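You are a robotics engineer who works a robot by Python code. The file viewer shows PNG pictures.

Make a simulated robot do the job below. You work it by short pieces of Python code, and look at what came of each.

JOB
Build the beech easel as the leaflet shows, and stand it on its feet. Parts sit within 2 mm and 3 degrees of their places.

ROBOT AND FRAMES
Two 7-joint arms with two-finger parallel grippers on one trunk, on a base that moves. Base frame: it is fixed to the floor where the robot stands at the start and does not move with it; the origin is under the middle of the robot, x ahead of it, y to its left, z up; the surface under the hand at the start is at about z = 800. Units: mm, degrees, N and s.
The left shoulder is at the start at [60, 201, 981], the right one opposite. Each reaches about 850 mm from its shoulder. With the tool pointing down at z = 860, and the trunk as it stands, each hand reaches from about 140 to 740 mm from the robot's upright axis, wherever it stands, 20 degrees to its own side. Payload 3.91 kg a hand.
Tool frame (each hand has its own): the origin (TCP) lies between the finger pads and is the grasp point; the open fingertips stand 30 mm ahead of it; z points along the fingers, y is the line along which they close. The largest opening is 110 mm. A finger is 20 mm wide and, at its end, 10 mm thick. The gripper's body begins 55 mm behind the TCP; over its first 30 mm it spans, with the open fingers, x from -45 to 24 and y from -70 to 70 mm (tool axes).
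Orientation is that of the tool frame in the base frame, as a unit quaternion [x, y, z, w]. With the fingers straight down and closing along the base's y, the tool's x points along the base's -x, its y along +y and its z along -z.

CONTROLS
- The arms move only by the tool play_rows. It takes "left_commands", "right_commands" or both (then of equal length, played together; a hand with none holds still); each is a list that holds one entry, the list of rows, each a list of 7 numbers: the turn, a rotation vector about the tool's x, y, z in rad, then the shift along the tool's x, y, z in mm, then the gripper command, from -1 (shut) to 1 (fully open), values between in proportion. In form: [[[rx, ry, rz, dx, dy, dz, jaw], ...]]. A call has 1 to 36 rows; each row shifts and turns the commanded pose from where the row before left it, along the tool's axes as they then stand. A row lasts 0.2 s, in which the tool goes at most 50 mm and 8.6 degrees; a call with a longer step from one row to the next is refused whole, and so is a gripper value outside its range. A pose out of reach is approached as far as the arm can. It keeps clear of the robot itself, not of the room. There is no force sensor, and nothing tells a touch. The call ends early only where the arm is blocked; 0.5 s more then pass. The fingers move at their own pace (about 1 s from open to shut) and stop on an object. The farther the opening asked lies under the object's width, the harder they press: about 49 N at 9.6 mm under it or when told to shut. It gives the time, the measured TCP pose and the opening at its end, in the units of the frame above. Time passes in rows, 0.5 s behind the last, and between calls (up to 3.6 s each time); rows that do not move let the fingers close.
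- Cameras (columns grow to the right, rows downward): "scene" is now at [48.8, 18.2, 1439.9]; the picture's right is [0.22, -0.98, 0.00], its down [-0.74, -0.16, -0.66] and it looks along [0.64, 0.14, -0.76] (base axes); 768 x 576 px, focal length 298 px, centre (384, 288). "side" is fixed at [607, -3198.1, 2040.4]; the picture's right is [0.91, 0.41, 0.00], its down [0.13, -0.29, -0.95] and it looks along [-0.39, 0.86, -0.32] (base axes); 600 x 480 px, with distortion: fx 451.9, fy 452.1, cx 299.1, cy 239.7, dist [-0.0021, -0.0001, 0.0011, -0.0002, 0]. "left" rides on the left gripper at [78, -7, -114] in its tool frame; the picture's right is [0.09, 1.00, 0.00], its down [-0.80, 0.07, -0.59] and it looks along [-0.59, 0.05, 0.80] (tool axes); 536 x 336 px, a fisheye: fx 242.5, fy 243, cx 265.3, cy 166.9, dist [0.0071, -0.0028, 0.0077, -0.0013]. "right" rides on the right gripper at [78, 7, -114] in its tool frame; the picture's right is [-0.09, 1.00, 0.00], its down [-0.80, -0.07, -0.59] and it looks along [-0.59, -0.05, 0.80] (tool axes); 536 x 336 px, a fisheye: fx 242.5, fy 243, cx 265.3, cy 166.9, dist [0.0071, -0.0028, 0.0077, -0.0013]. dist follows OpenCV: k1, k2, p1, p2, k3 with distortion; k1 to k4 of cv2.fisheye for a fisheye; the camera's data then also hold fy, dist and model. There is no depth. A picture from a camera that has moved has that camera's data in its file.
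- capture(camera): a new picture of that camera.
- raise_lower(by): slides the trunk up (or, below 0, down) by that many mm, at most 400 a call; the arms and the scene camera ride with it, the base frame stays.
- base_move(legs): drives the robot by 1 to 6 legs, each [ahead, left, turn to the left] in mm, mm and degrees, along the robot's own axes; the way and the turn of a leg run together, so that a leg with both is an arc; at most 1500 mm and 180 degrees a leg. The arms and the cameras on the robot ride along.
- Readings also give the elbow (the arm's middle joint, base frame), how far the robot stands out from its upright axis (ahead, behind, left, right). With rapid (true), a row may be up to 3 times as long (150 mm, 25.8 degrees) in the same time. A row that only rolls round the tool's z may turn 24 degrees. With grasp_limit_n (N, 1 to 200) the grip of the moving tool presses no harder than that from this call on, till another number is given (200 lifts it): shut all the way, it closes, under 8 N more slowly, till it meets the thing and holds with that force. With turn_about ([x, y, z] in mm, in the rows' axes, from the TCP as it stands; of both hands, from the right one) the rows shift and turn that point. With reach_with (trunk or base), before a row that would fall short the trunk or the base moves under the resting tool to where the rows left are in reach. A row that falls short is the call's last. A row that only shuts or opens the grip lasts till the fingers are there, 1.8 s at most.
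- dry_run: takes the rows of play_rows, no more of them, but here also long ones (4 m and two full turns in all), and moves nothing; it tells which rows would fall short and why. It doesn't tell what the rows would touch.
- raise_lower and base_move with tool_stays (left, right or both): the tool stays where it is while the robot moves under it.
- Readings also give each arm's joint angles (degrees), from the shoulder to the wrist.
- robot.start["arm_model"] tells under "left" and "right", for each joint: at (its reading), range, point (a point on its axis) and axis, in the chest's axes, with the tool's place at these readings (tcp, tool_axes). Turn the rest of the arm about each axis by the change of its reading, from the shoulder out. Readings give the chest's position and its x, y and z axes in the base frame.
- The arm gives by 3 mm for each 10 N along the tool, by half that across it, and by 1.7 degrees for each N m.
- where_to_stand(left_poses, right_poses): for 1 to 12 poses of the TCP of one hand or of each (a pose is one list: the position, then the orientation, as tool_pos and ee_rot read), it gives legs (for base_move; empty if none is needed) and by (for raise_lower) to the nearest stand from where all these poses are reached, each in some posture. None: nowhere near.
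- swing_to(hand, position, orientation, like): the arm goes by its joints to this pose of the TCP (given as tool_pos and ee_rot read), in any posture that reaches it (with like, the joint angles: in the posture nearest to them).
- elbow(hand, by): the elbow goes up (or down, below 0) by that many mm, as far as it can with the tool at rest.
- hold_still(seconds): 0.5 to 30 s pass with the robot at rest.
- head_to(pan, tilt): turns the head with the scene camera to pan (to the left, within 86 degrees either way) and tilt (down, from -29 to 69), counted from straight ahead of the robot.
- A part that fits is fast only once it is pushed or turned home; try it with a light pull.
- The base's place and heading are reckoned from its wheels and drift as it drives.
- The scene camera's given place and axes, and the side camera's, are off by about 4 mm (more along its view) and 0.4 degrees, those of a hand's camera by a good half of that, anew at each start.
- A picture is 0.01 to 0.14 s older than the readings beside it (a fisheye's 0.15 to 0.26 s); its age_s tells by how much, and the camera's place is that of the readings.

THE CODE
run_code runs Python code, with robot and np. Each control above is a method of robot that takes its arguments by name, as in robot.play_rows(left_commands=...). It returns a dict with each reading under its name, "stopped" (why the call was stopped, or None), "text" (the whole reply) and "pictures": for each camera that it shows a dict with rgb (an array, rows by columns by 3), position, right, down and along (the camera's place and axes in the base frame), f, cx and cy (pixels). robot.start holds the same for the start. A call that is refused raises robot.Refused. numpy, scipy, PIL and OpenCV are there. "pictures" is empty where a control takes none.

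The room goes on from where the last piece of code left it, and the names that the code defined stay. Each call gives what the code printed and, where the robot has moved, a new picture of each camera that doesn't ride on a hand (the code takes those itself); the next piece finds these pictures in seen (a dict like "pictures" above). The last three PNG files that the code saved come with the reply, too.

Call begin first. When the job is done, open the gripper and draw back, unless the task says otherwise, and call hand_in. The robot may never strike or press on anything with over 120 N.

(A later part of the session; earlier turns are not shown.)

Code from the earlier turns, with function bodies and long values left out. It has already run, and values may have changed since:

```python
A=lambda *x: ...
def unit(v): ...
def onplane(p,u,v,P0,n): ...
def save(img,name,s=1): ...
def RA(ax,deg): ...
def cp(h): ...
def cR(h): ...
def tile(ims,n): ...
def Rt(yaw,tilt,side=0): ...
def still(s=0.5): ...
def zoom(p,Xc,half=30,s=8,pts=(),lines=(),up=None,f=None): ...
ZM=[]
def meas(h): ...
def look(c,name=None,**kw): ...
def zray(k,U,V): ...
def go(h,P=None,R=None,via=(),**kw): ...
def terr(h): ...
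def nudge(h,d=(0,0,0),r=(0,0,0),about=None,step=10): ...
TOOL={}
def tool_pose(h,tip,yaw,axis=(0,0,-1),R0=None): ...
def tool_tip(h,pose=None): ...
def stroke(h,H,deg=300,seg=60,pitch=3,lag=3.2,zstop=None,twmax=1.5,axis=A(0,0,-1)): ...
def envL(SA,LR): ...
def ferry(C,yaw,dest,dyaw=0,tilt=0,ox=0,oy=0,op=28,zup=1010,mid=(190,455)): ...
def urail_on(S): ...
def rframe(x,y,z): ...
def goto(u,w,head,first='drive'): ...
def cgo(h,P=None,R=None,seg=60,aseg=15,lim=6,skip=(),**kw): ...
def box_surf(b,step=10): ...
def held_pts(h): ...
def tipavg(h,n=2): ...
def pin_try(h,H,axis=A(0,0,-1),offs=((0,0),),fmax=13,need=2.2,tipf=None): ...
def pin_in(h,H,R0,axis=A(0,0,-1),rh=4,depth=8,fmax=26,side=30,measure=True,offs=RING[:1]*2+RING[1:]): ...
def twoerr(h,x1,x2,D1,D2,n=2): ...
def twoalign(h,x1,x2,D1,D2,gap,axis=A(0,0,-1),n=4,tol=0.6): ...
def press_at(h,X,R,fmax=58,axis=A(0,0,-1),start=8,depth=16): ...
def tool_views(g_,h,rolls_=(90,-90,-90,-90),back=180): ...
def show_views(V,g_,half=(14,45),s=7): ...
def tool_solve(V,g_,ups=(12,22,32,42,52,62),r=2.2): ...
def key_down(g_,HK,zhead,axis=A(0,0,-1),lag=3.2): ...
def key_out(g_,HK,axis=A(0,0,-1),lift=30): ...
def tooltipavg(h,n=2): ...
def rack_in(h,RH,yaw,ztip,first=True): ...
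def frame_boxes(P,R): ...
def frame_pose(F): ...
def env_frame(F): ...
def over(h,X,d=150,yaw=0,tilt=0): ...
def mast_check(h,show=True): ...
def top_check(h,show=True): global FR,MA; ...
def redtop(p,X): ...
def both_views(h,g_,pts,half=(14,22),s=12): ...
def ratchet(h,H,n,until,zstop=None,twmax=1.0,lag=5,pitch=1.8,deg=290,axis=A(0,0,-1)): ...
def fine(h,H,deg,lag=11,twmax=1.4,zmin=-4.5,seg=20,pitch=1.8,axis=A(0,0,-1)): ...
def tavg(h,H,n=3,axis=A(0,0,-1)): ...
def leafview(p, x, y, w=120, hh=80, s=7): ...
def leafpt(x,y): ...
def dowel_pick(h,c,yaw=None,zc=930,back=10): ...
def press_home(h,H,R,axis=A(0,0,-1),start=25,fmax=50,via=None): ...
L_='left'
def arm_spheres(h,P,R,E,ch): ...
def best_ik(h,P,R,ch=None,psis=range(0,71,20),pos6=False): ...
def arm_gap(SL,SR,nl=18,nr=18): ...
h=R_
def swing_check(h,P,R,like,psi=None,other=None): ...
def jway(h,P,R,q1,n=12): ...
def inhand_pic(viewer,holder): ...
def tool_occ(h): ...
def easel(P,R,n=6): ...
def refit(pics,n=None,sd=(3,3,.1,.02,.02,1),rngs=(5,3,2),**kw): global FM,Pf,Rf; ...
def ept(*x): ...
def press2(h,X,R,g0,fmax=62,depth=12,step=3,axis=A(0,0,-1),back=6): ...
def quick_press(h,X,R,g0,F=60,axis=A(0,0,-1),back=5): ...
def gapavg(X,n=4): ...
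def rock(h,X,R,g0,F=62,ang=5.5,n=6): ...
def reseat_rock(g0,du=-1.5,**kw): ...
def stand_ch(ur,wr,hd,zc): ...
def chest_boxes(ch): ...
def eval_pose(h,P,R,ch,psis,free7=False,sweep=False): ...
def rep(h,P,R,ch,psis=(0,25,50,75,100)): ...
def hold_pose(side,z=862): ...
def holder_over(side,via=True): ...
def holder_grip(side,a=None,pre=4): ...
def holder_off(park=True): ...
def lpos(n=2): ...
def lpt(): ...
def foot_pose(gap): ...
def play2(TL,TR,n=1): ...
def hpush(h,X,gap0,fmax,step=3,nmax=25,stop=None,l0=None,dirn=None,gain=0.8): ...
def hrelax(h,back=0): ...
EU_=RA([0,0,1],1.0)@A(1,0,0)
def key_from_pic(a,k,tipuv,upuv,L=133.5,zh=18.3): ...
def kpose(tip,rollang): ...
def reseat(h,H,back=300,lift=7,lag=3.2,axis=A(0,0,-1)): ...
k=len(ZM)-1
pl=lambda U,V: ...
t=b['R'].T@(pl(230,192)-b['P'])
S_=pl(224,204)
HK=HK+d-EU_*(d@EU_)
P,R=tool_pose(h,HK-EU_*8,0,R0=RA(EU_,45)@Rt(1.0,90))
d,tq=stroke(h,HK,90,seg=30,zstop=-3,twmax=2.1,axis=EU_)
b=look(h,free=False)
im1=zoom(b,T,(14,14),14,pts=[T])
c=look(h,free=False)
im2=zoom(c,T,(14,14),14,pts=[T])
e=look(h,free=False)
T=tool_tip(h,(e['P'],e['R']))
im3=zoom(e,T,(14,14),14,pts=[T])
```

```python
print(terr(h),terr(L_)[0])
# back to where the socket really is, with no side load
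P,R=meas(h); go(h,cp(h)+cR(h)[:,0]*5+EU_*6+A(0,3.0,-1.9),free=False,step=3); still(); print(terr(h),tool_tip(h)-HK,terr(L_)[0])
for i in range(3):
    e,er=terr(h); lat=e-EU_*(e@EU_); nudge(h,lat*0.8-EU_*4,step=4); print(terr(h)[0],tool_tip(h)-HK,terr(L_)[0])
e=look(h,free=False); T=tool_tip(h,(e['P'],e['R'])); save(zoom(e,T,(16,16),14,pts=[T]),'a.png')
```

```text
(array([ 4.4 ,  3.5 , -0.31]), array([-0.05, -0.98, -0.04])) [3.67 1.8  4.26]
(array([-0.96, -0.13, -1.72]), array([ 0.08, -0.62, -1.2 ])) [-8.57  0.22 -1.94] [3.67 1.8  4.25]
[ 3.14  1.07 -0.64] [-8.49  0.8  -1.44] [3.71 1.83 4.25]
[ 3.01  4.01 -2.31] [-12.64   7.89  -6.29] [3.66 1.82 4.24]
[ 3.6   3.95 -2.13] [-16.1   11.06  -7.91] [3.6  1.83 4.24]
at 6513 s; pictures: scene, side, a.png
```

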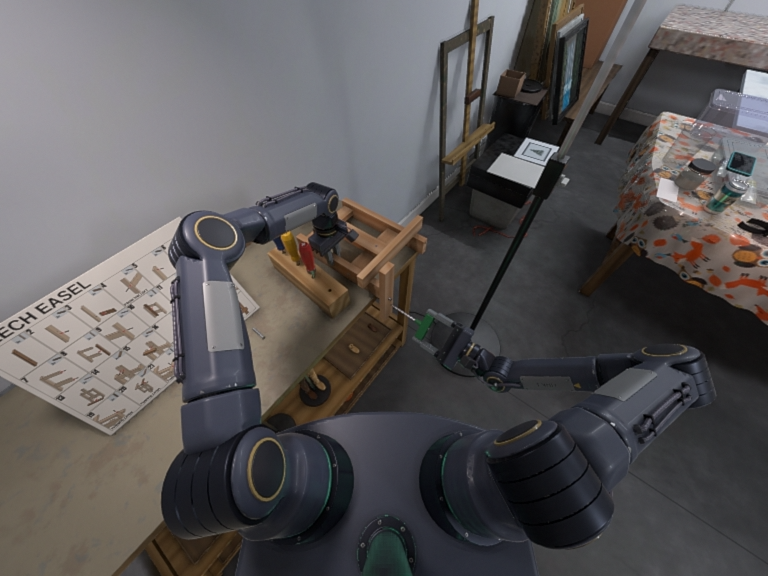

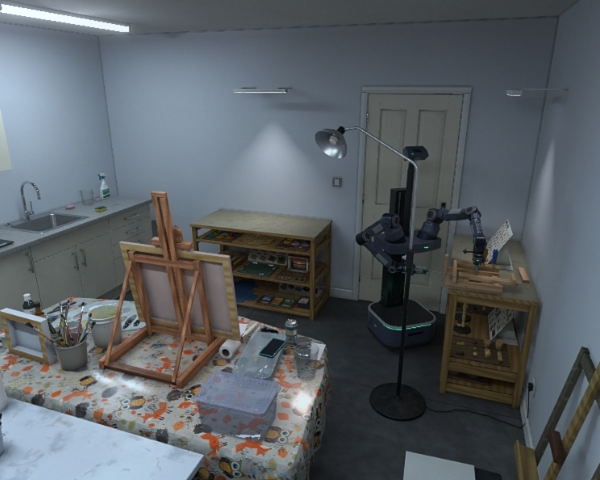

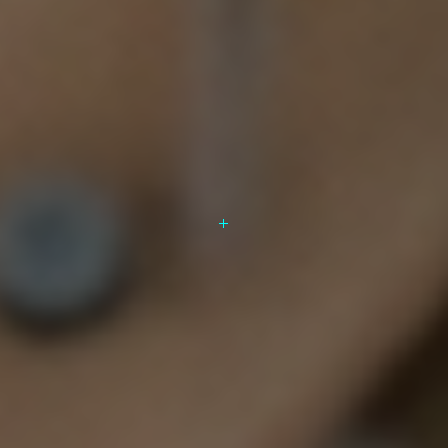

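View /workdir/runs/start0/lib_0.txt

```text
     1	A=lambda *x: np.array(x[0] if len(x)==1 else x,dtype=float)
     2	def unit(v):
     3	    v=np.array(v,float); return v/np.linalg.norm(v)
     4	def ray(p,u,v):
     5	    x=(u-p['cx'])/p['f']; y=(v-p['cy'])/p.get('fy',p['f'])
     6	    if p.get('model')=='fisheye':
     7	        td=np.hypot(x,y); k=p['dist']; t=td
     8	        for _ in range(10):
     9	            t=td/(1+k[0]*t**2+k[1]*t**4+k[2]*t**6+k[3]*t**8)
    10	        s=np.sin(t)/td if td>1e-9 else 1
    11	        d=A(x*s,y*s,np.cos(t))
    12	    else: d=unit([x,y,1])
    13	    return unit(d[0]*A(p['right'])+d[1]*A(p['down'])+d[2]*A(p['along']))
    14	def proj(p,P):
    15	    P=np.asarray(P,float); D=P-A(p['position'])
    16	    x=D@A(p['right']); y=D@A(p['down']); z=D@A(p['along'])
    17	    if p.get('model')=='fisheye':
    18	        r=np.hypot(x,y)+1e-12; t=np.arctan2(r,z); k=p['dist']
    19	        td=t*(1+k[0]*t**2+k[1]*t**4+k[2]*t**6+k[3]*t**8)
    20	        return np.stack([p['cx']+p['f']*td*x/r,p['cy']+p['fy']*td*y/r],-1)
    21	    return np.stack([p['cx']+p['f']*x/z,p['cy']+p.get('fy',p['f'])*y/z],-1)
    22	def onz(p,u,v,z):
    23	    d=ray(p,u,v); o=A(p['position']); return o+d*(z-o[2])/d[2]
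    24	def onplane(p,u,v,P0,n):
    25	    d=ray(p,u,v); o=A(p['position']); return o+d*((A(P0)-o)@n)/(d@n)
    26	def tri(obs):
    27	    M=np.zeros((3,3)); b=np.zeros(3)
    28	    for p,u,v in obs:
    29	        d=ray(p,u,v); Q=np.eye(3)-np.outer(d,d); M+=Q; b+=Q@A(p['position'])
    30	    X=np.linalg.solve(M,b)
    31	    return X,[np.round(proj(p,X)-A(u,v),1) for p,u,v in obs]
    32	def ortho(p,O,ex,ey,w,h,s,interp=cv2.INTER_CUBIC):
    33	    """plane picture: centre O, ex to the right, ey down; w,h in mm; s px per mm"""
    34	    W=int(w*s); H=int(h*s)
    35	    a=(np.arange(W)-W/2)/s; b=(np.arange(H)-H/2)/s
    36	    P=A(O)[None,None]+a[None,:,None]*A(ex)+b[:,None,None]*A(ey)
    37	    uv=proj(p,P).astype(np.float32)
    38	    return cv2.remap(np.ascontiguousarray(p['rgb']),uv[...,0],uv[...,1],interp)
    39	def save(img,name,s=1):
    40	    im=Image.fromarray(np.ascontiguousarray(img))
    41	    if s!=1: im=im.resize((int(im.width*s),int(im.height*s)),Image.LANCZOS)
    42	    im.save(name)
    43	def Rzy(z,y):
    44	    z=unit(z); y=A(y); y=unit(y-(y@z)*z); return np.stack([np.cross(y,z),y,z],1)
    45	def Rzx(z,x):
    46	    z=unit(z); x=A(x); x=unit(x-(x@z)*z); return np.stack([x,np.cross(z,x),z],1)
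    47	def RA(ax,deg): return Rot.from_rotvec(unit(ax)*np.radians(deg)).as_matrix()
    48	def Rdown(yaw=0): return RA([0,0,1],yaw)@np.diag([-1.,1,-1])
    49	def quat(R): return [float(x) for x in Rot.from_matrix(R).as_quat()]
    50	ST={}
    51	JAW={'left':1.0,'right':1.0}
    52	def pos(h): return A(ST[h+'_tool_pos'])
    53	def rot(h): return Rot.from_quat(ST[h+'_ee_rot']).as_matrix()
    54	def jw(mm): return float(np.clip(mm/55.-1,-1,1))
    55	def path_rows(P0,R0,wps,jaw,step,astep,n=None):
    56	    rows=[]; P,R=P0,R0
    57	    for (P1,R1) in wps:
    58	        P1=A(P1); rv=Rot.from_matrix(R.T@R1).as_rotvec()
    59	        k=n or max(1,int(np.ceil(max(np.linalg.norm(P1-P)/step,np.degrees(np.linalg.norm(rv))/astep)-1e-9)))
    60	        dR=Rot.from_rotvec(rv/k).as_matrix(); dP=(P1-P)/k
    61	        for i in range(k):
    62	            rows.append([float(x) for x in (*(rv/k),*(R.T@dP),jaw)]); R=R@dR
    63	        P=P1
    64	    return rows
    65	def err(h,P,R):
    66	    return pos(h)-A(P), np.degrees(Rot.from_matrix(rot(h)@R.T).as_rotvec())
    67	def dry(h,P,R,via=()):
    68	    rows=path_rows(pos(h),rot(h),list(via)+[(P,R)],JAW[h],100,15)
    69	    r=robot.dry_run(**{h+'_commands':[rows]}); print(r['text']); return r
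    70	PICS={}
    71	def joints(h): return A(ST[h+'_joint angles'])
    72	CMD={}
    73	def cp(h): return CMD[h][0].copy()
    74	def cR(h): return CMD[h][1].copy()
    75	def _apply(h,rows):
    76	    P,R=CMD[h]
    77	    for r in rows:
    78	        P=P+R@A(r[3:6]); R=R@Rot.from_rotvec(r[:3]).as_matrix()
    79	    CMD[h]=[P,R]
    80	def rel(h,d,**kw): return move(h,cp(h)+A(d),**kw)
    81	def camR(p): return np.stack([p['right'],p['down'],p['along']],1)
    82	def _orth(M):
    83	    u,s,vt=np.linalg.svd(M); return u@vt
    84	def tcp_of(p,h):
    85	    c,Rc=CIT[h]; R=_orth(camR(p))@Rc.T
    86	    return A(p['position'])-R@c,R
    87	def play(h,rows,**kw):
    88	    r=None
    89	    for i in range(0,len(rows),36):
    90	        r=upd(robot.play_rows(**{h+'_commands':[rows[i:i+36]]},**kw))
    91	        _apply(h,rows[i:i+36])
    92	        odd=[l for l in r['text'].split('\n') if 'out of reach' in l or 'short' in l or 'blocked' in l]
    93	        if r['stopped'] or odd:
    94	            print('STOPPED',r['stopped'],odd); r['stopped']=r['stopped'] or 'short'; sync(h); break
    95	    return r
    96	def avgpose(p):
    97	    h=p['hand']; P1,R1=tcp_of(p,h)
    98	    Ps=[P1,p['tp']]; Rs=[R1,p['tR']]
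    99	    return np.mean(Ps,0),Rot.from_matrix(Rs).mean().as_matrix()
   100	def withpose(p,P,R,h=None,cal=None):
   101	    c,Rc=(cal or CAL)[h or p['hand']]; q=dict(p); q['position']=P+R@c; M=R@Rc
   102	    q['right'],q['down'],q['along']=M[:,0],M[:,1],M[:,2]; q['P']=P; q['R']=R; return q
   103	def samp(p,X,img=None):
   104	    uv=proj(p,X); g=gray(p) if img is None else img
   105	    return ndi.map_coordinates(g,[uv[...,1],uv[...,0]],order=1,mode='nearest')
   106	def basis(n):
   107	    n=unit(n); a=np.cross(n,[0,1,0]) if abs(n[1])<0.9 else np.cross(n,[1,0,0]); a=unit(a); return a,np.cross(n,a)
   108	def mark(im,pts,col=(0,255,0),k=4):
   109	    im=Image.fromarray(np.ascontiguousarray(im)); d=ImageDraw.Draw(im)
   110	    for u,v in pts: d.line([u-k,v,u+k,v],fill=col); d.line([u,v-k,u,v+k],fill=col)
   111	    return np.array(im)
   112	def tile(ims,n):
   113	    H=max(i.shape[0] for i in ims); W=max(i.shape[1] for i in ims)
   114	    out=np.zeros((H*((len(ims)+n-1)//n),W*min(n,len(ims)),3),np.uint8)
   115	    for k,i in enumerate(ims): out[k//n*H:k//n*H+i.shape[0],k%n*W:k%n*W+i.shape[1]]=i
   116	    return out
   117	def Rt(yaw,tilt,side=0):
   118	    return RA([0,0,1],yaw)@RA([0,1,0],-tilt)@RA([1,0,0],side)@Rdown(0)
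   119	def reach(h,P,R,via=()):
   120	    rows=path_rows(cp(h),cR(h),list(via)+[(P,R)],JAW[h],100,15)
   121	    t=robot.dry_run(**{h+'_commands':[rows]})['text']
   122	    return t.startswith('every row is in reach'),t
   123	def still(s=0.5): return upd(robot.hold_still(seconds=s))
   124	def gray(p):
   125	    if 'g2' not in p: p['g2']=p['rgb'].astype(np.float32)@np.float32([.55,.35,.10])
   126	    return p['g2']
   127	def find_hole(p,C,r,n=(0,0,1),search=5,sign=1):
   128	    a,b=basis(n); C=A(C); th=np.linspace(0,2*np.pi,32,endpoint=False); dirs=np.cos(th)[:,None]*a+np.sin(th)[:,None]*b
   129	    g=np.arange(-search,search+.01,0.5); G=(g[:,None,None]*a+g[None,:,None]*b).reshape(-1,3)
   130	    w=max(1.0,r*0.25)
   131	    d=sign*np.log((samp(p,C+G[:,None]+dirs*(r+w))+10)/(samp(p,C+G[:,None]+dirs*(r-w))+10))
   132	    sc=np.sign(d)*np.sqrt(np.abs(d)); i=sc.mean(1).argmax(); C=C+G[i]; q=sc.mean(1)[i]; rr=r
   133	    for it in range(3):
   134	        t=np.arange(-1.5,1.51,0.15)+rr
   135	        pr=sign*(samp(p,C+dirs[:,None]*(t[None,:,None]+.5))-samp(p,C+dirs[:,None]*(t[None,:,None]-.5)))
   136	        ww=np.maximum(pr-0.6*pr.max(1,keepdims=True),0)+1e-9; e=(ww*t).sum(1)/ww.sum(1); wt=np.sqrt(np.clip(pr.max(1),1e-3,12))
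   137	        M=np.c_[np.cos(th),np.sin(th),np.ones(32)]; w2=wt.copy()
   138	        for k in range(3):
   139	            x=np.linalg.lstsq(M*w2[:,None],e*w2,rcond=None)[0]; w2=wt/np.sqrt(1+((e-M@x)/.3)**2)
   140	        C=C+x[0]*a+x[1]*b; rr=float(np.clip(x[2],r*0.7,r*1.3))
   141	    return C,rr,q
   142	def seg_hits(o,X,lo,hi):
   143	    d=X-o; d=np.where(np.abs(d)<1e-9,1e-9,d); t1=(lo-o)/d; t2=(hi-o)/d
   144	    tn=np.minimum(t1,t2).max(-1); tf=np.maximum(t1,t2).min(-1)
   145	    return (tn<tf)&(tn<0.995)&(tf>0)
   146	def visible(p,X,occ=()):
   147	    uv=proj(p,X); H,W=p['rgb'].shape[:2]
   148	    ok=(uv[:,0]>3)&(uv[:,0]<W-4)&(uv[:,1]>3)&(uv[:,1]<H-4)&((X-p['position'])@p['along']>0)
   149	    if p.get('model')=='fisheye':
   150	        ok&=np.hypot(uv[:,0]-p['cx'],uv[:,1]-p['cy'])<258
   151	        P,R=p['P'],p['R']; o=R.T@(p['position']-P); Xt=(X-P)@R
   152	        for lo,hi in hand_boxes(p.get('op',110)): ok&=~seg_hits(o,Xt,lo,hi)
   153	    for (P,R,lo,hi) in occ: ok&=~seg_hits(R.T@(p['position']-P),(X-P)@R,A(lo),A(hi))
   154	    return ok
   155	def box_pts(cam,lo,hi,step=8,skipz=False):
   156	    """points on the edges of a box seen from cam (box frame): point, direction, silhouette flag"""
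   157	    out=[]
   158	    for k in range(3):
   159	        i,j=(k+1)%3,(k+2)%3
   160	        for si in(0,1):
   161	            for sj in(0,1):
   162	                vi=(cam[i]>hi[i]) if si else (cam[i]<lo[i]); vj=(cam[j]>hi[j]) if sj else (cam[j]<lo[j])
   163	                if not(vi or vj): continue
   164	                if skipz and ((i==2 and not si) or (j==2 and not sj)): continue
   165	                n=max(2,int((hi[k]-lo[k]-6)/step)+1)
   166	                for t in np.linspace(lo[k]+3,hi[k]-3,n):
   167	                    X=np.zeros(3); X[k]=t; X[i]=hi[i] if si else lo[i]; X[j]=hi[j] if sj else lo[j]
   168	                    d=np.zeros(3); d[k]=1
   169	                    # skip edges of faces seen almost edge-on
   170	                    gi=abs(cam[i]-X[i])/np.linalg.norm(cam-X); gj=abs(cam[j]-X[j])/np.linalg.norm(cam-X)
   171	                    if (vi and gi<0.12) or (vj and gj<0.12): continue
   172	                    out.append(np.r_[X,d,vi!=vj])
   173	    return np.array(out).reshape(-1,7)
   174	def edge_search(p,X,Dv,rng=4,thr=5):
   175	    uv=proj(p,X); t=proj(p,X+Dv)-uv; t/=np.linalg.norm(t,axis=1,keepdims=True)+1e-9; n=np.c_[-t[:,1],t[:,0]]
   176	    s=np.arange(-rng-1,rng+1.01,0.25)
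   177	    Q=uv[:,None,None]+n[:,None,None]*s[None,:,None,None]+t[:,None,None]*A(-1.5,0,1.5)[None,None,:,None]
   178	    if 'f32' not in p: p['f32']=p['rgb'].astype(np.float32)
   179	    pr=cv2.remap(p['f32'],Q[...,0].reshape(len(X),-1).astype(np.float32),Q[...,1].reshape(len(X),-1).astype(np.float32),cv2.INTER_LINEAR).reshape(len(X),len(s),3,3).mean(2)
   180	    g=np.linalg.norm(pr[:,8:]-pr[:,:-8],axis=2)/1.7; ss=s[4:-4]
   181	    gw=g*np.exp(-0.5*(ss/(rng*1.2))**2); i=gw.argmax(1); m=g[np.arange(len(X)),i]
   182	    w=np.maximum(g-0.7*m[:,None],0)*(np.abs(ss[None]-ss[i][:,None])<1.6)+1e-12
   183	    e=(w*ss).sum(1)/w.sum(1); ok=(m>thr)&(i>0)&(i<len(ss)-1)
   184	    return uv+n*e[:,None],n,ok
   185	HIST={'left':[],'right':[]}
   186	def sync(h):
   187	    P,R=true(h); CMD[h]=[(P+pos(h))/2,Rot.from_matrix([R,rot(h)]).mean().as_matrix()]; HIST[h]=[]
   188	def rebase(h,n=8):
   189	    """shift my copy of the commanded pose onto the recent free-air readings"""
   190	    H=HIST[h][-n:]
   191	    if len(H)<2: return
   192	    G=Rot.from_matrix([Rm@Rc.T for Pc,Rc,Pm,Rm in H]).mean().as_matrix(); P0=cp(h)
   193	    t=np.mean([Pm-(P0+G@(Pc-P0)) for Pc,Rc,Pm,Rm in H],0)
   194	    f=lambda P:P0+G@(P-P0)+t
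   195	    HIST[h]=[(f(Pc),G@Rc,Pm,Rm) for Pc,Rc,Pm,Rm in H]; CMD[h]=[f(P0),G@cR(h)]
   196	def note_free(h,P=None,R=None):
   197	    P=pos(h) if P is None else P; R=rot(h) if R is None else R
   198	    HIST[h].append((cp(h),cR(h),P,R))
   199	def move(h,P=None,R=None,step=35,astep=7,via=(),v=False,free=True,**kw):
   200	    P=cp(h) if P is None else A(P); R=cR(h) if R is None else R
   201	    if free: rebase(h)
   202	    rows=path_rows(cp(h),cR(h),list(via)+[(P,R)],JAW[h],step,astep)
   203	    r=play(h,rows,**kw)
   204	    if r['stopped']: raise RuntimeError('move stopped: %s at %s'%(r['stopped'],pos(h)))
   205	    e=err(h,P,R)
   206	    if free: note_free(h)
   207	    if v or np.linalg.norm(e[0])>3.5: print(h,'cmd',P,'err',e[0],e[1],'open',ST[h+'_opening'])
   208	    return r
   209	def meas(h):
   210	    P,R=true(h); return (P+pos(h))/2,Rot.from_matrix([R,rot(h)]).mean().as_matrix()
   211	def look(c,name=None,**kw):
   212	    still(); return cap(c,name,**kw)
   213	def after_base():
   214	    for h in('left','right'): sync(h)
   215	def base(legs,**kw):
   216	    r=upd(robot.base_move(legs=[[float(x) for x in l] for l in legs],**kw)); still(); after_base()
   217	    print('base',ST['robot x, y, heading'],r['stopped'],ST['stands out']); return r
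   218	def trunk(by,**kw):
   219	    r=upd(robot.raise_lower(by=float(by),**kw)); still(); after_base(); print('chest',ST['chest position'],r['stopped']); return r
   220	def zray(k,U,V):
   221	    p,Xc,ex,ey,s,W,H=ZM[k]; X=Xc+ex*(U-W/2)/s+ey*(V-H/2)/s; return (p,*proj(p,X))
   222	def topview(p,c,w,h,s,z=820,gridmm=50):
   223	    im=Image.fromarray(ortho(p,A(c[0],c[1],z),(0,-1,0),(-1,0,0),w,h,s)); d=ImageDraw.Draw(im)
   224	    if gridmm:
   225	        ys=np.arange(np.ceil((c[1]-w/2)/gridmm)*gridmm,c[1]+w/2,gridmm); xs=np.arange(np.ceil((c[0]-h/2)/gridmm)*gridmm,c[0]+h/2,gridmm)
   226	        for y in ys:
   227	            U=(c[1]-y+w/2)*s; d.text((U-8,0),str(int(y)),fill=(0,255,255))
   228	            for x in xs:
   229	                V=(c[0]-x+h/2)*s; d.line([U-2,V,U+2,V],fill=(0,255,255)); d.line([U,V-2,U,V+2],fill=(0,255,255))
   230	        for x in xs: d.text((2,(c[0]-x+h/2)*s-5),str(int(x)),fill=(0,255,255))
   231	    return np.array(im)
   232	def raw(p,s=2.5): 
   233	    im=Image.fromarray(np.ascontiguousarray(p['rgb'][:200][::-1,::-1])); return np.array(im.resize((int(im.width*s),int(im.height*s)),Image.BICUBIC))
   234	def rawuv(U,V,s=2.5): return 535.5-U/s,199.5-V/s
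   235	AM=robot.start['arm_model']
   236	def _rot(a,t):
   237	    K=np.array([[0,-a[2],a[1]],[a[2],0,-a[0]],[-a[1],a[0],0]]); return np.eye(3)+np.sin(t)*K+(1-np.cos(t))*K@K
   238	def chest(): return A(ST['chest position']),_orth(A(ST['chest axes']).T)
   239	ARM={h:Arm(h) for h in('left','right')}
   240	def ikrep(h,P,R,ch=None,n=1,psis=range(-20,91,10)):
   241	    L=[t for t in ARM[h].ik(P,R,ch,psis) if abs(t[2][2])<100]
   242	    if not L: return h+' none'
   243	    return ' | '.join('%s m%.0f psi%d %s el%s'%(h[0],t[0],t[1],np.round(t[2]).astype(int),np.round(t[3]).astype(int)) for t in L[:n])
   244	TY=4.7
   245	EU=RA([0,0,1],TY)@A(1,0,0)
   246	EW=RA([0,0,1],TY)@A(0,1,0)
   247	EZ=A(0,0,1)
   248	TF={'R':RA([0,0,1],4.7),'O':A(391,-363,0)}
   249	def toT(P): return TF['R'].T@(A(P)-TF['O'])
   250	def frT(P): return TF['R']@A(P)+TF['O']
   251	RAWST={}
   252	def upd(r):
   253	    for k,v in r.items():
   254	        if k!='pictures': RAWST[k]=v
   255	    ST.update(RAWST)
   256	    for h in('left','right'):
   257	        ST[h+'_tool_pos']=toT(RAWST[h+'_tool_pos']); ST[h+'_elbow']=toT(RAWST[h+'_elbow'])
   258	        ST[h+'_ee_rot']=Rot.from_matrix(TF['R'].T@Rot.from_quat(RAWST[h+'_ee_rot']).as_matrix()).as_quat()
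   259	    ST['chest position']=toT(RAWST['chest position']); ST['chest axes']=A(RAWST['chest axes'])@TF['R']
   260	    x,y,a=RAWST['robot x, y, heading']; ST['robot x, y, heading']=np.r_[toT([x,y,0])[:2],a-np.degrees(np.arctan2(TF['R'][1,0],TF['R'][0,0]))]
   261	    return r
   262	def picT(p):
   263	    q=dict(p); q['position']=toT(p['position'])
   264	    for k in('right','down','along'): q[k]=TF['R'].T@A(p[k])
   265	    if 'P' in q: q['P']=toT(p['P']); q['R']=TF['R'].T@p['R']
   266	    return q
   267	def getpic(c): return picT(robot.capture(camera=c)['pictures'][c])
   268	def true(h): return tcp_of(getpic(h),h)
   269	
```

View /workdir/runs/start0/lib_1.txt

```text
     1	def cap(c,name=None,free=True):
     2	    p=getpic(c)
     3	    if c in('left','right'):
     4	        p.update(tp=pos(c),tR=rot(c),cp=cp(c),cR=cR(c),hand=c,op=ST[c+'_opening'])
     5	        P,R=avgpose(p); p['avg']=(P,R)
     6	        if free and np.linalg.norm(P-cp(c))<2.5 and len(HIST[c])>3:
     7	            P=P*.7+cp(c)*.3
     8	        p=withpose(p,P,R)
     9	    if name: PICS[name]=p
    10	    return p
    11	def swing(h,P,R,like=None):
    12	    kw={} if like is None else dict(like=[float(x) for x in like])
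    13	    r=upd(robot.swing_to(hand=h,position=[float(x) for x in frT(P)],orientation=quat(TF['R']@R),**kw)); still(); sync(h)
    14	    e=err(h,P,R); print(h,'swung',pos(h),'err',e[0],'joints',joints(h),r['stopped']); return r
    15	def state():
    16	    for h in('left','right'): print(h,pos(h),'z',rot(h)[:,2],'x',rot(h)[:,0],'op',ST[h+'_opening'],'q',joints(h),'el',ST[h+'_elbow'])
    17	    print('robot',ST['robot x, y, heading'],'chest z',ST['chest position'][2],'t',ST['time_s'])
    18	def box(P,R,dims): d=A(dims)/2; return [A(P),R,-d,d]
    19	def flat(u,w,yaw,dims,z=None): return box([u,w,800+dims[2]/2 if z is None else z],RA([0,0,1],yaw),dims)
    20	def yawof(R,k=0): return float(np.degrees(np.arctan2(R[1,k],R[0,k])))
    21	def fit(pics,boxes,sd=(5,5,.3,.1,.1,3),rngs=(6,3,2),occ=(),skipz=False,step=8,piv=None,thr=5,v=True,sil=False,axes=None):
    22	    """rigid fit of a list of boxes to edges; sd: prior (shift, turn) along axes (default bench axes)"""
    23	    single=not isinstance(boxes[0],list)
    24	    B=[boxes] if single else boxes; piv=B[0][0] if piv is None else A(piv); ax=np.eye(3) if axes is None else axes
    25	    def T(x): Rm=rv(ax@x[3:6]); return Rm,piv-Rm@piv+ax@x[:3]
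    26	    x=np.zeros(6)
    27	    for rng in rngs:
    28	        Rm,t=T(x); cur=[[Rm@b[0]+t,Rm@b[1],b[2],b[3]] for b in B]; obs=[]
    29	        for p in pics:
    30	            Xs=[];Ds=[]
    31	            for k,(P,R,lo,hi) in enumerate(cur):
    32	                E=box_pts(R.T@(p['position']-P),lo,hi,step)
    33	                if len(E)==0: continue
    34	                if sil: E=E[E[:,6]>0]
    35	                X=E[:,:3]@R.T+P; Dv=E[:,3:6]@R.T
    36	                oth=[[b[0],b[1],b[2]-1.5,b[3]+1.5] for j,b in enumerate(cur) if j!=k]
    37	                ok=visible(p,X,list(occ)+oth)
    38	                if skipz: ok&=X[:,2]>804
    39	                Xs.append(X[ok]); Ds.append(Dv[ok])
    40	            X=np.concatenate(Xs); Dv=np.concatenate(Ds)
    41	            if len(X)==0: continue
    42	            uv,n,ok=edge_search(p,X,Dv,rng,thr); obs.append((p,(X[ok]-t)@Rm,uv[ok],n[ok]))
    43	        def res(x):
    44	            Rm,t=T(x)
    45	            return np.concatenate([((proj(p,X@Rm.T+t)-uv)*n).sum(1)/0.5 for p,X,uv,n in obs]+[x/A(sd)])
    46	        x,r,s=gn(res,x,n=3,c=1.0)
    47	    Rm,t=T(x); cur=[[Rm@b[0]+t,Rm@b[1],b[2],b[3]] for b in B]
    48	    if v: print('fit d',x,'n',len(r)-6,'med px %.2f'%(0.5*np.median(np.abs(r[:-6]))),'sd',s,'-> P',cur[0][0],'yaw %.2f'%yawof(cur[0][1]))
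    49	    FIT['T']=(Rm,t)
    50	    return cur[0] if single else cur
    51	FIT={}
    52	def tobody(P,R,b): return [R.T@(b[0]-P),R.T@b[1],b[2],b[3]]
    53	def frombody(P,R,b): return [P+R@b[0],R@b[1],b[2],b[3]]
    54	def handfor(bh,Pb,Rb):
    55	    """hand pose that puts the held box bh (in the tool frame) at Pb,Rb"""
    56	    R=Rb@bh[1].T; return A(Pb)-R@bh[0],R
    57	def grip(h,mm,**kw):
    58	    JAW[h]=jw(mm); r=play(h,[[0,0,0,0,0,0,JAW[h]]],**kw); still(); print(h,'opening',ST[h+'_opening'],'err',err(h,*CMD[h])[0]); return r
    59	def go(h,P=None,R=None,via=(),**kw):
    60	    P=cp(h) if P is None else A(P); R=cR(h) if R is None else R
    61	    ok,t=reach(h,P,R,via)
    62	    if not ok: raise RuntimeError('not in reach: '+t)
    63	    return move(h,P,R,via=via,**kw)
    64	def along(h,d,**kw): return move(h,cp(h)+cR(h)[:,2]*d,**kw)
    65	STILE=(340,56,20)
    66	LRAIL=(200,60,20)
    67	URAIL=(200,40,20)
    68	FOOT=(236,40,20)
    69	LEDGE=(300,44,20)
    70	def hold(h,b,center=True):
    71	    bh=tobody(*meas(h),b); y0=bh[0][1]
    72	    if center:
    73	        k=np.abs(bh[1][1]).argmax(); a=bh[1][:,k]*np.sign(bh[1][1,k]); cr=np.cross(a,[0,1,0])
    74	        Rm=Rot.from_rotvec(cr).as_matrix(); piv=A(0,0,20); c=piv+Rm@(bh[0]-piv); bh[1]=Rm@bh[1]
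    75	        mid=(bh[2][k]+bh[3][k])/2*np.sign(bh[1][1,k]); c[1]=-mid; bh[0]=c
    76	    HELD[h]=bh; print('in hand',bh[0],'y was %.2f'%y0)
    77	def settle(h,P=None,R=None,n=2,tol=0.7):
    78	    """go to the pose in free air and take out what error the readings show"""
    79	    P=cp(h) if P is None else A(P); R=cR(h) if R is None else R
    80	    for i in range(n+1):
    81	        still(); Pm,Rm=meas(h); note_free(h,Pm,Rm); note_free(h,Pm,Rm); e=Pm-P; er=np.degrees(Rot.from_matrix(Rm@R.T).as_rotvec())
    82	        if (np.abs(e).max()<tol and np.abs(er).max()<0.25) or i==n: break
    83	        rebase(h,5); rows=path_rows(cp(h),cR(h),[(P,R)],JAW[h],20,5); play(h,rows)
    84	    return e,er
    85	def terr(h):
    86	    P,R=meas(h); return P-cp(h),np.degrees(Rot.from_matrix(R@cR(h).T).as_rotvec())
    87	def find_dowel(p,c,w=60,z=804,s=4):
    88	    im=ortho(p,A(c[0],c[1],z),(0,-1,0),(-1,0,0),w,w,s); f=cv2.GaussianBlur(im.astype(np.float32),(0,0),1.5)
    89	    ch=(f[...,0]-0.35*f[...,2]-0.65*f[...,1])/(f.mean(2)+15); bg=np.median(ch); 
    90	    H=ch.shape[0]; yy,xx=np.mgrid[:H,:H]; near=np.hypot(yy-H/2,xx-H/2)<18*s
    91	    top=np.percentile(ch[near],96); lab,n=ndi.label(ch>(bg+top)/2)
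    92	    best=None
    93	    for k in range(1,n+1):
    94	        m=lab==k
    95	        if m.sum()<100*s*s or m.sum()>500*s*s: continue
    96	        d=np.hypot(yy[m].mean()-H/2,xx[m].mean()-H/2)
    97	        if best is None or d<best[0]: best=(d,m)
    98	    m=best[1]; X=np.c_[c[0]+w/2-yy[m]/s,c[1]+w/2-xx[m]/s]; C=X.mean(0); u_,s_,vt=np.linalg.svd(X-C,full_matrices=False); d=vt[0]*np.sign(vt[0][0])
    99	    L,W=s_/np.sqrt(len(X))*np.sqrt(12); 
   100	    C=A(C[0],C[1],z); d=A(d[0],d[1],0); to=lambda P:((c[1]+w/2-P[1])*s,(c[0]+w/2-P[0])*s)
   101	    DBG.append(mark(im,[to(C),to(C+d*L/2),to(C-d*L/2)])); del DBG[:-12]
   102	    print('dowel',C,'yaw %.1f L %.1f W %.1f'%(np.degrees(np.arctan2(d[1],d[0])),L,W))
   103	    return C,d,L
   104	DBG=[]
   105	def pick_pose(C,d,back,cam_down=True,tilt=45,h0=0.5):
   106	    """hand leaning along d; its lowest finger corner lies 'back' mm behind C, h0 over the bench"""
   107	    yaw=np.degrees(np.arctan2(d[1],d[0]))
   108	    R=Rt(yaw,tilt) if cam_down else Rt(yaw+180,-tilt)
   109	    corner=A(10 if cam_down else -10,0,30); K=A(C[0],C[1],800+h0)-A(d)*back
   110	    return K-R@corner,R
   111	def cyl_lines(p,C,d,L,r):
   112	    n=unit(np.cross(d,C-p['position'])); a=C-d*L/2; b=C+d*L/2
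   113	    return [(a+n*r,b+n*r),(a-n*r,b-n*r),(a+n*r,a-n*r),(b+n*r,b-n*r)]
   114	PIN={}
   115	def pin_world(h,pose=None):
   116	    P,R=pose or meas(h); c,d,L,r=PIN[h]; return P+R@c,R@d,L,r
   117	def show_pin(p,h,half=25,s=8,pts=(),pose=None):
   118	    C,d,L,r=pin_world(h,pose or ((p['P'],p['R']) if p.get('hand')==h else None))
   119	    return zoom(p,C+d*L/4,half,s,lines=cyl_lines(p,C,d,L,r),pts=pts)
   120	def elbow(h,by,v=True):
   121	    P,R=cp(h),cR(h); r=upd(robot.elbow(hand=h,by=float(by))); still(); sync(h)
   122	    if v: print(h,'elbow',ST[h+'_elbow'])
   123	def interp(P0,R0,P1,R1,t): return P0+(P1-P0)*t,R0@Rot.from_rotvec(Rot.from_matrix(R0.T@R1).as_rotvec()*t).as_matrix()
   124	WALL=1150
   125	def ggo(h,P=None,R=None,seg=60,aseg=15,**kw):
   126	    """like go, in short pieces, keeping the elbow off the left wall"""
   127	    P=cp(h) if P is None else A(P); R=cR(h) if R is None else R
   128	    ok,t=reach(h,P,R)
   129	    if not ok: raise RuntimeError('not in reach: '+t)
   130	    P0,R0=cp(h),cR(h); n=int(np.ceil(max(np.linalg.norm(P-P0)/seg,np.degrees(Rot.from_matrix(R0.T@R).magnitude())/aseg,1)))
   131	    for i in range(1,n+1):
   132	        move(h,*interp(P0,R0,P,R,i/n),astep=7.6,**kw)
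   133	        if ST[h+'_elbow'][1]>WALL: elbow(h,50)
   134	def roll(h,deg,step=15,**kw):
   135	    n=int(np.ceil(abs(deg)/step)); r=play(h,[[0,0,float(np.radians(deg/n)),0,0,0,JAW[h]]]*n,**kw)
   136	    if r['stopped']: raise RuntimeError('roll stopped')
   137	    return r
   138	def rolls(h):
   139	    l=[x for x in ST['text'].split('\n') if x.startswith(h+' joints allow')]; return l
   140	def hand_boxes(op):
   141	    o=op/2
   142	    return [(A(-11.5,o-1,-12),A(11.5,o+11.5,31.5)),(A(-11.5,-o-11.5,-12),A(11.5,-o+1,31.5)),(A(-12,o-1,-60),A(12,o+18,1)),(A(-12,-o-18,-60),A(12,-o+1,1)),(A(-47,-72,-140),A(25.5,72,-54))]
   143	def handocc(h):
   144	    P,R=meas(h); return [(P,R,lo,hi) for lo,hi in hand_boxes(ST[h+'_opening'])]
   145	def draw(p,boxes,s=2.5,holes=(),crop=None,flip=None):
   146	    im=Image.fromarray(p['rgb']); im=im.resize((int(im.width*s),int(im.height*s)),Image.BICUBIC); d=ImageDraw.Draw(im)
   147	    for k,(P,R,lo,hi) in enumerate(boxes):
   148	        E=box_pts(R.T@(p['position']-P),A(lo),A(hi),4)
   149	        if len(E)==0: continue
   150	        X=E[:,:3]@R.T+P; X=X[visible(p,X,[[b[0],b[1],b[2]+.3,b[3]-.3] for j,b in enumerate(boxes) if j!=k])]
   151	        for u,v in (proj(p,X)+.5)*s: d.ellipse([u-.8,v-.8,u+.8,v+.8],fill=(0,255,0))
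   152	    for C in holes:
   153	        u,v=(proj(p,A(C))+.5)*s; d.line([u-4,v,u+4,v],fill=(0,255,255)); d.line([u,v-4,u,v+4],fill=(0,255,255))
   154	    a=np.array(im)
   155	    if p.get('model')=='fisheye':
   156	        a=a[:int(200*s)]
   157	        if flip is not False: a=a[::-1,::-1]
   158	    if crop: a=a[int(crop[1]*s):int(crop[3]*s),int(crop[0]*s):int(crop[2]*s)]
   159	    return a
   160	def rotdiff(R,R0): return np.degrees(Rot.from_matrix(R@R0.T).as_rotvec())
   161	def bpt(b,*x): return b[0]+b[1]@A(*x)
   162	def push(h,X,dirn,depth,fmax,step=2.0,gap0=0,nmax=40,stall=3,v=True):
   163	    """push the point X (riding with the tool) along dirn by up to depth; the give of the arm is fed forward"""
   164	    dirn=unit(dirn); P0,R0=cp(h),cR(h); Pm0,Rm0=meas(h); xt=Rm0.T@(A(X)-Pm0); arm=R0@xt
   165	    Ct=R0@np.diag([.15,.15,.3])@R0.T
   166	    def defl(F):
   167	        th=1.7*np.cross(arm,F*dirn)/1000; dT=Ct@(F*dirn); return dT,th,(dT+np.cross(np.radians(th),arm))@dirn
   168	    c=defl(1.)[2]; s=0; got=0; F=0; log=[]; hist=[]
   169	    for i in range(nmax):
   170	        s+=step; Fn=max(0,F+(step/c*0.5 if F>6 else 0)); dT,th,ax=defl(Fn)
   171	        Pc=P0+dirn*(s-ax)+dT; Rc=rv(th)@R0
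   172	        r=play(h,path_rows(cp(h),cR(h),[(Pc,Rc)],JAW[h],20,4)); still()
   173	        Pm,Rm=meas(h); D=Pm+Rm@xt-A(X); got=D@dirn; F=max(0,(s-got)/c); lat=D-dirn*got
   174	        log.append('%.1f:%dN'%(gap0-got if gap0 else got,F)); hist.append((got,F))
   175	        if r['stopped'] or F>fmax or got>=depth: break
   176	    if v: print('push',' '.join(log),'| lat',lat,'rot',rotdiff(Rm,Rm0))
   177	    PUSH.update(P0=P0,R0=R0,dirn=dirn,got=got,F=F)
   178	    return got,F
   179	PUSH={}
   180	def relax(h,keep=0.5):
   181	    play(h,path_rows(cp(h),cR(h),[(PUSH['P0']+PUSH['dirn']*(PUSH['got']+keep),PUSH['R0'])],JAW[h],5,4)); still()
   182	def swing_plan(h,P,R,like,psi=None):
   183	    L=ARM[h].ik(P,R,None,range(-40,91,5) if psi is None else [psi]); t=min(L,key=lambda t:np.abs(t[2]-A(like)).sum()); q1=t[2]; q0=joints(h); C,Rc=chest(); pts=[]
   184	    for s in np.linspace(0,1,21):
   185	        E,W,T,Rr=ARM[h].fk(q0+(q1-q0)*s); pts.append([C+Rc@x for x in(E,W,T+Rr[:,2]*30,T+Rr@A(78,0,-114))])
   186	    pts=np.array(pts); print('to q',q1.round(),'margin %.0f'%t[0])
   187	    for k,n in enumerate(('elbow','wrist','tip','cam')): print('  ',n,pts[:,k].min(0).round(),pts[:,k].max(0).round())
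   188	    return q1
   189	TOOL={}
   190	def align(a,b):
   191	    cr=np.cross(a,b); n=np.linalg.norm(cr)
   192	    return np.eye(3) if n<1e-9 else Rot.from_rotvec(cr/n*np.arctan2(n,a@b)).as_matrix()
   193	def tool_pose(h,tip,yaw,axis=(0,0,-1),R0=None):
   194	    t,ax=TOOL[h]; R=(Rt(yaw,0) if R0 is None else R0)@align(ax,A(0,0,1)); return A(tip)-R@t,R
   195	def tool_tip(h,pose=None):
   196	    P,R=pose or meas(h); return P+R@TOOL[h][0]
   197	def turn(h,deg,adv=0,step=8.3):
   198	    """turn about the held tool's own axis (clockwise seen from the hand), advancing by adv"""
   199	    t,ax=TOOL[h]; n=int(np.ceil(abs(deg)/step)); r=ax*np.radians(deg/n); d=t-Rot.from_rotvec(r).as_matrix()@t+ax*adv/n
   200	    res=play(h,[[float(x) for x in(*r,*d,JAW[h])]]*n)
   201	    if res['stopped']: raise RuntimeError('turn stopped')
   202	def show_tool(p,h,half=(18,22),s=11,pts=(),pose=None):
   203	    P,R=pose or ((p['P'],p['R']) if p.get('hand')==h else meas(h)); t,ax=TOOL[h]; T=P+R@t; d=R@ax; n=unit(np.cross(d,T-p['position']))
   204	    return zoom(p,T,half,s,pts=[T]+list(pts),lines=[(T+n*k*3.2,T-d*40+n*k*3.2) for k in(1,-1)],up=None if p.get('hand')==h else (0,0,1))
   205	def tstate(h,H,axis=A(0,0,-1)):
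   206	    P,R=meas(h); return float((tool_tip(h,(P,R))-H)@-axis),float((P-cp(h))@-axis),float(rotdiff(R,cR(h))@-axis)
   207	def reseat(h,H,back=300,lift=7,lag=3.2,axis=A(0,0,-1)):
   208	    z0,l0,tw=tstate(h,H,axis); turn(h,-max(tw,0)-0.5)
   209	    nudge(h,-axis*(l0+lift)); z1,l1,_=tstate(h,H,axis)
   210	    turn(h,-back+max(tw,0)+0.5); still()
   211	    t=tool_tip(h); off=(t-H)-axis*((t-H)@axis)
   212	    if np.linalg.norm(off)>1.0: nudge(h,-off*0.6)
   213	    nudge(h,axis*(lift-3.5),step=4); nudge(h,axis*(3.5+lag),step=2.5)
   214	    z2,l2,_=tstate(h,H,axis); return z0,z2,l2,off
   215	def stroke(h,H,deg=300,seg=60,pitch=3,lag=3.2,zstop=None,twmax=1.5,axis=A(0,0,-1)):
   216	    log=[]; done=0; z,l,tw=tstate(h,H,axis)
   217	    while done<deg-1e-6:
   218	        s=min(seg if (zstop is None or z>zstop+2.0) else 15,deg-done)
   219	        turn(h,s,adv=pitch*s/360+float(np.clip((lag-l)*0.4,-.5,.8))); still(); done+=s
   220	        z,l,tw=tstate(h,H,axis); log.append('%.1f/%.1f'%(z,tw))
   221	        if tw>twmax: print('  ',' '.join(log),'TORQUE after',done); return done,True
   222	    print('  ',' '.join(log),'lag %.1f'%l); return done,False
   223	def seat_search(h,H,z0,axis=A(0,0,-1),tol=1.5):
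   224	    a_,b_=basis(axis); P0=cp(h)
   225	    for rad in(0.9,1.6):
   226	        for k in range(6):
   227	            z,l,_=tstate(h,H,axis)
   228	            if z<z0+tol: return True
   229	            play(h,path_rows(cp(h),cR(h),[(P0+rad*(np.cos(k*1.047)*a_+np.sin(k*1.047)*b_),cR(h))],JAW[h],5,4)); still()
   230	    play(h,path_rows(cp(h),cR(h),[(P0,cR(h))],JAW[h],5,4)); still()
   231	    return tstate(h,H,axis)[0]<z0+tol
   232	def drive(h,H,n,zstop,twmax=1.5,until=None,axis=A(0,0,-1),deg=300,**kw):
   233	    for k in range(n):
   234	        z0,z2,l2,off=reseat(h,H,back=deg,axis=axis,lag=kw.get('lag',3.2)); s=''
   235	        if z2>z0+1.5: s='search '+str(seat_search(h,H,z0,axis))
   236	        print('reseat %.1f -> %.1f lag %.1f'%(z0,z2,l2),off.round(1),s)
   237	        d,tq=stroke(h,H,deg,zstop=zstop,twmax=twmax,axis=axis,**kw)
   238	        if tq: return d
   239	        if until is not None and tstate(h,H,axis)[0]<until: return None
   240	def let_go(h,op=30,back=45,axis=A(0,0,-1)):
   241	    grip(h,op); move(h,cp(h)-A(axis)*back*0.7-cR(h)[:,2]*back*0.5,free=False,step=20)
   242	
```

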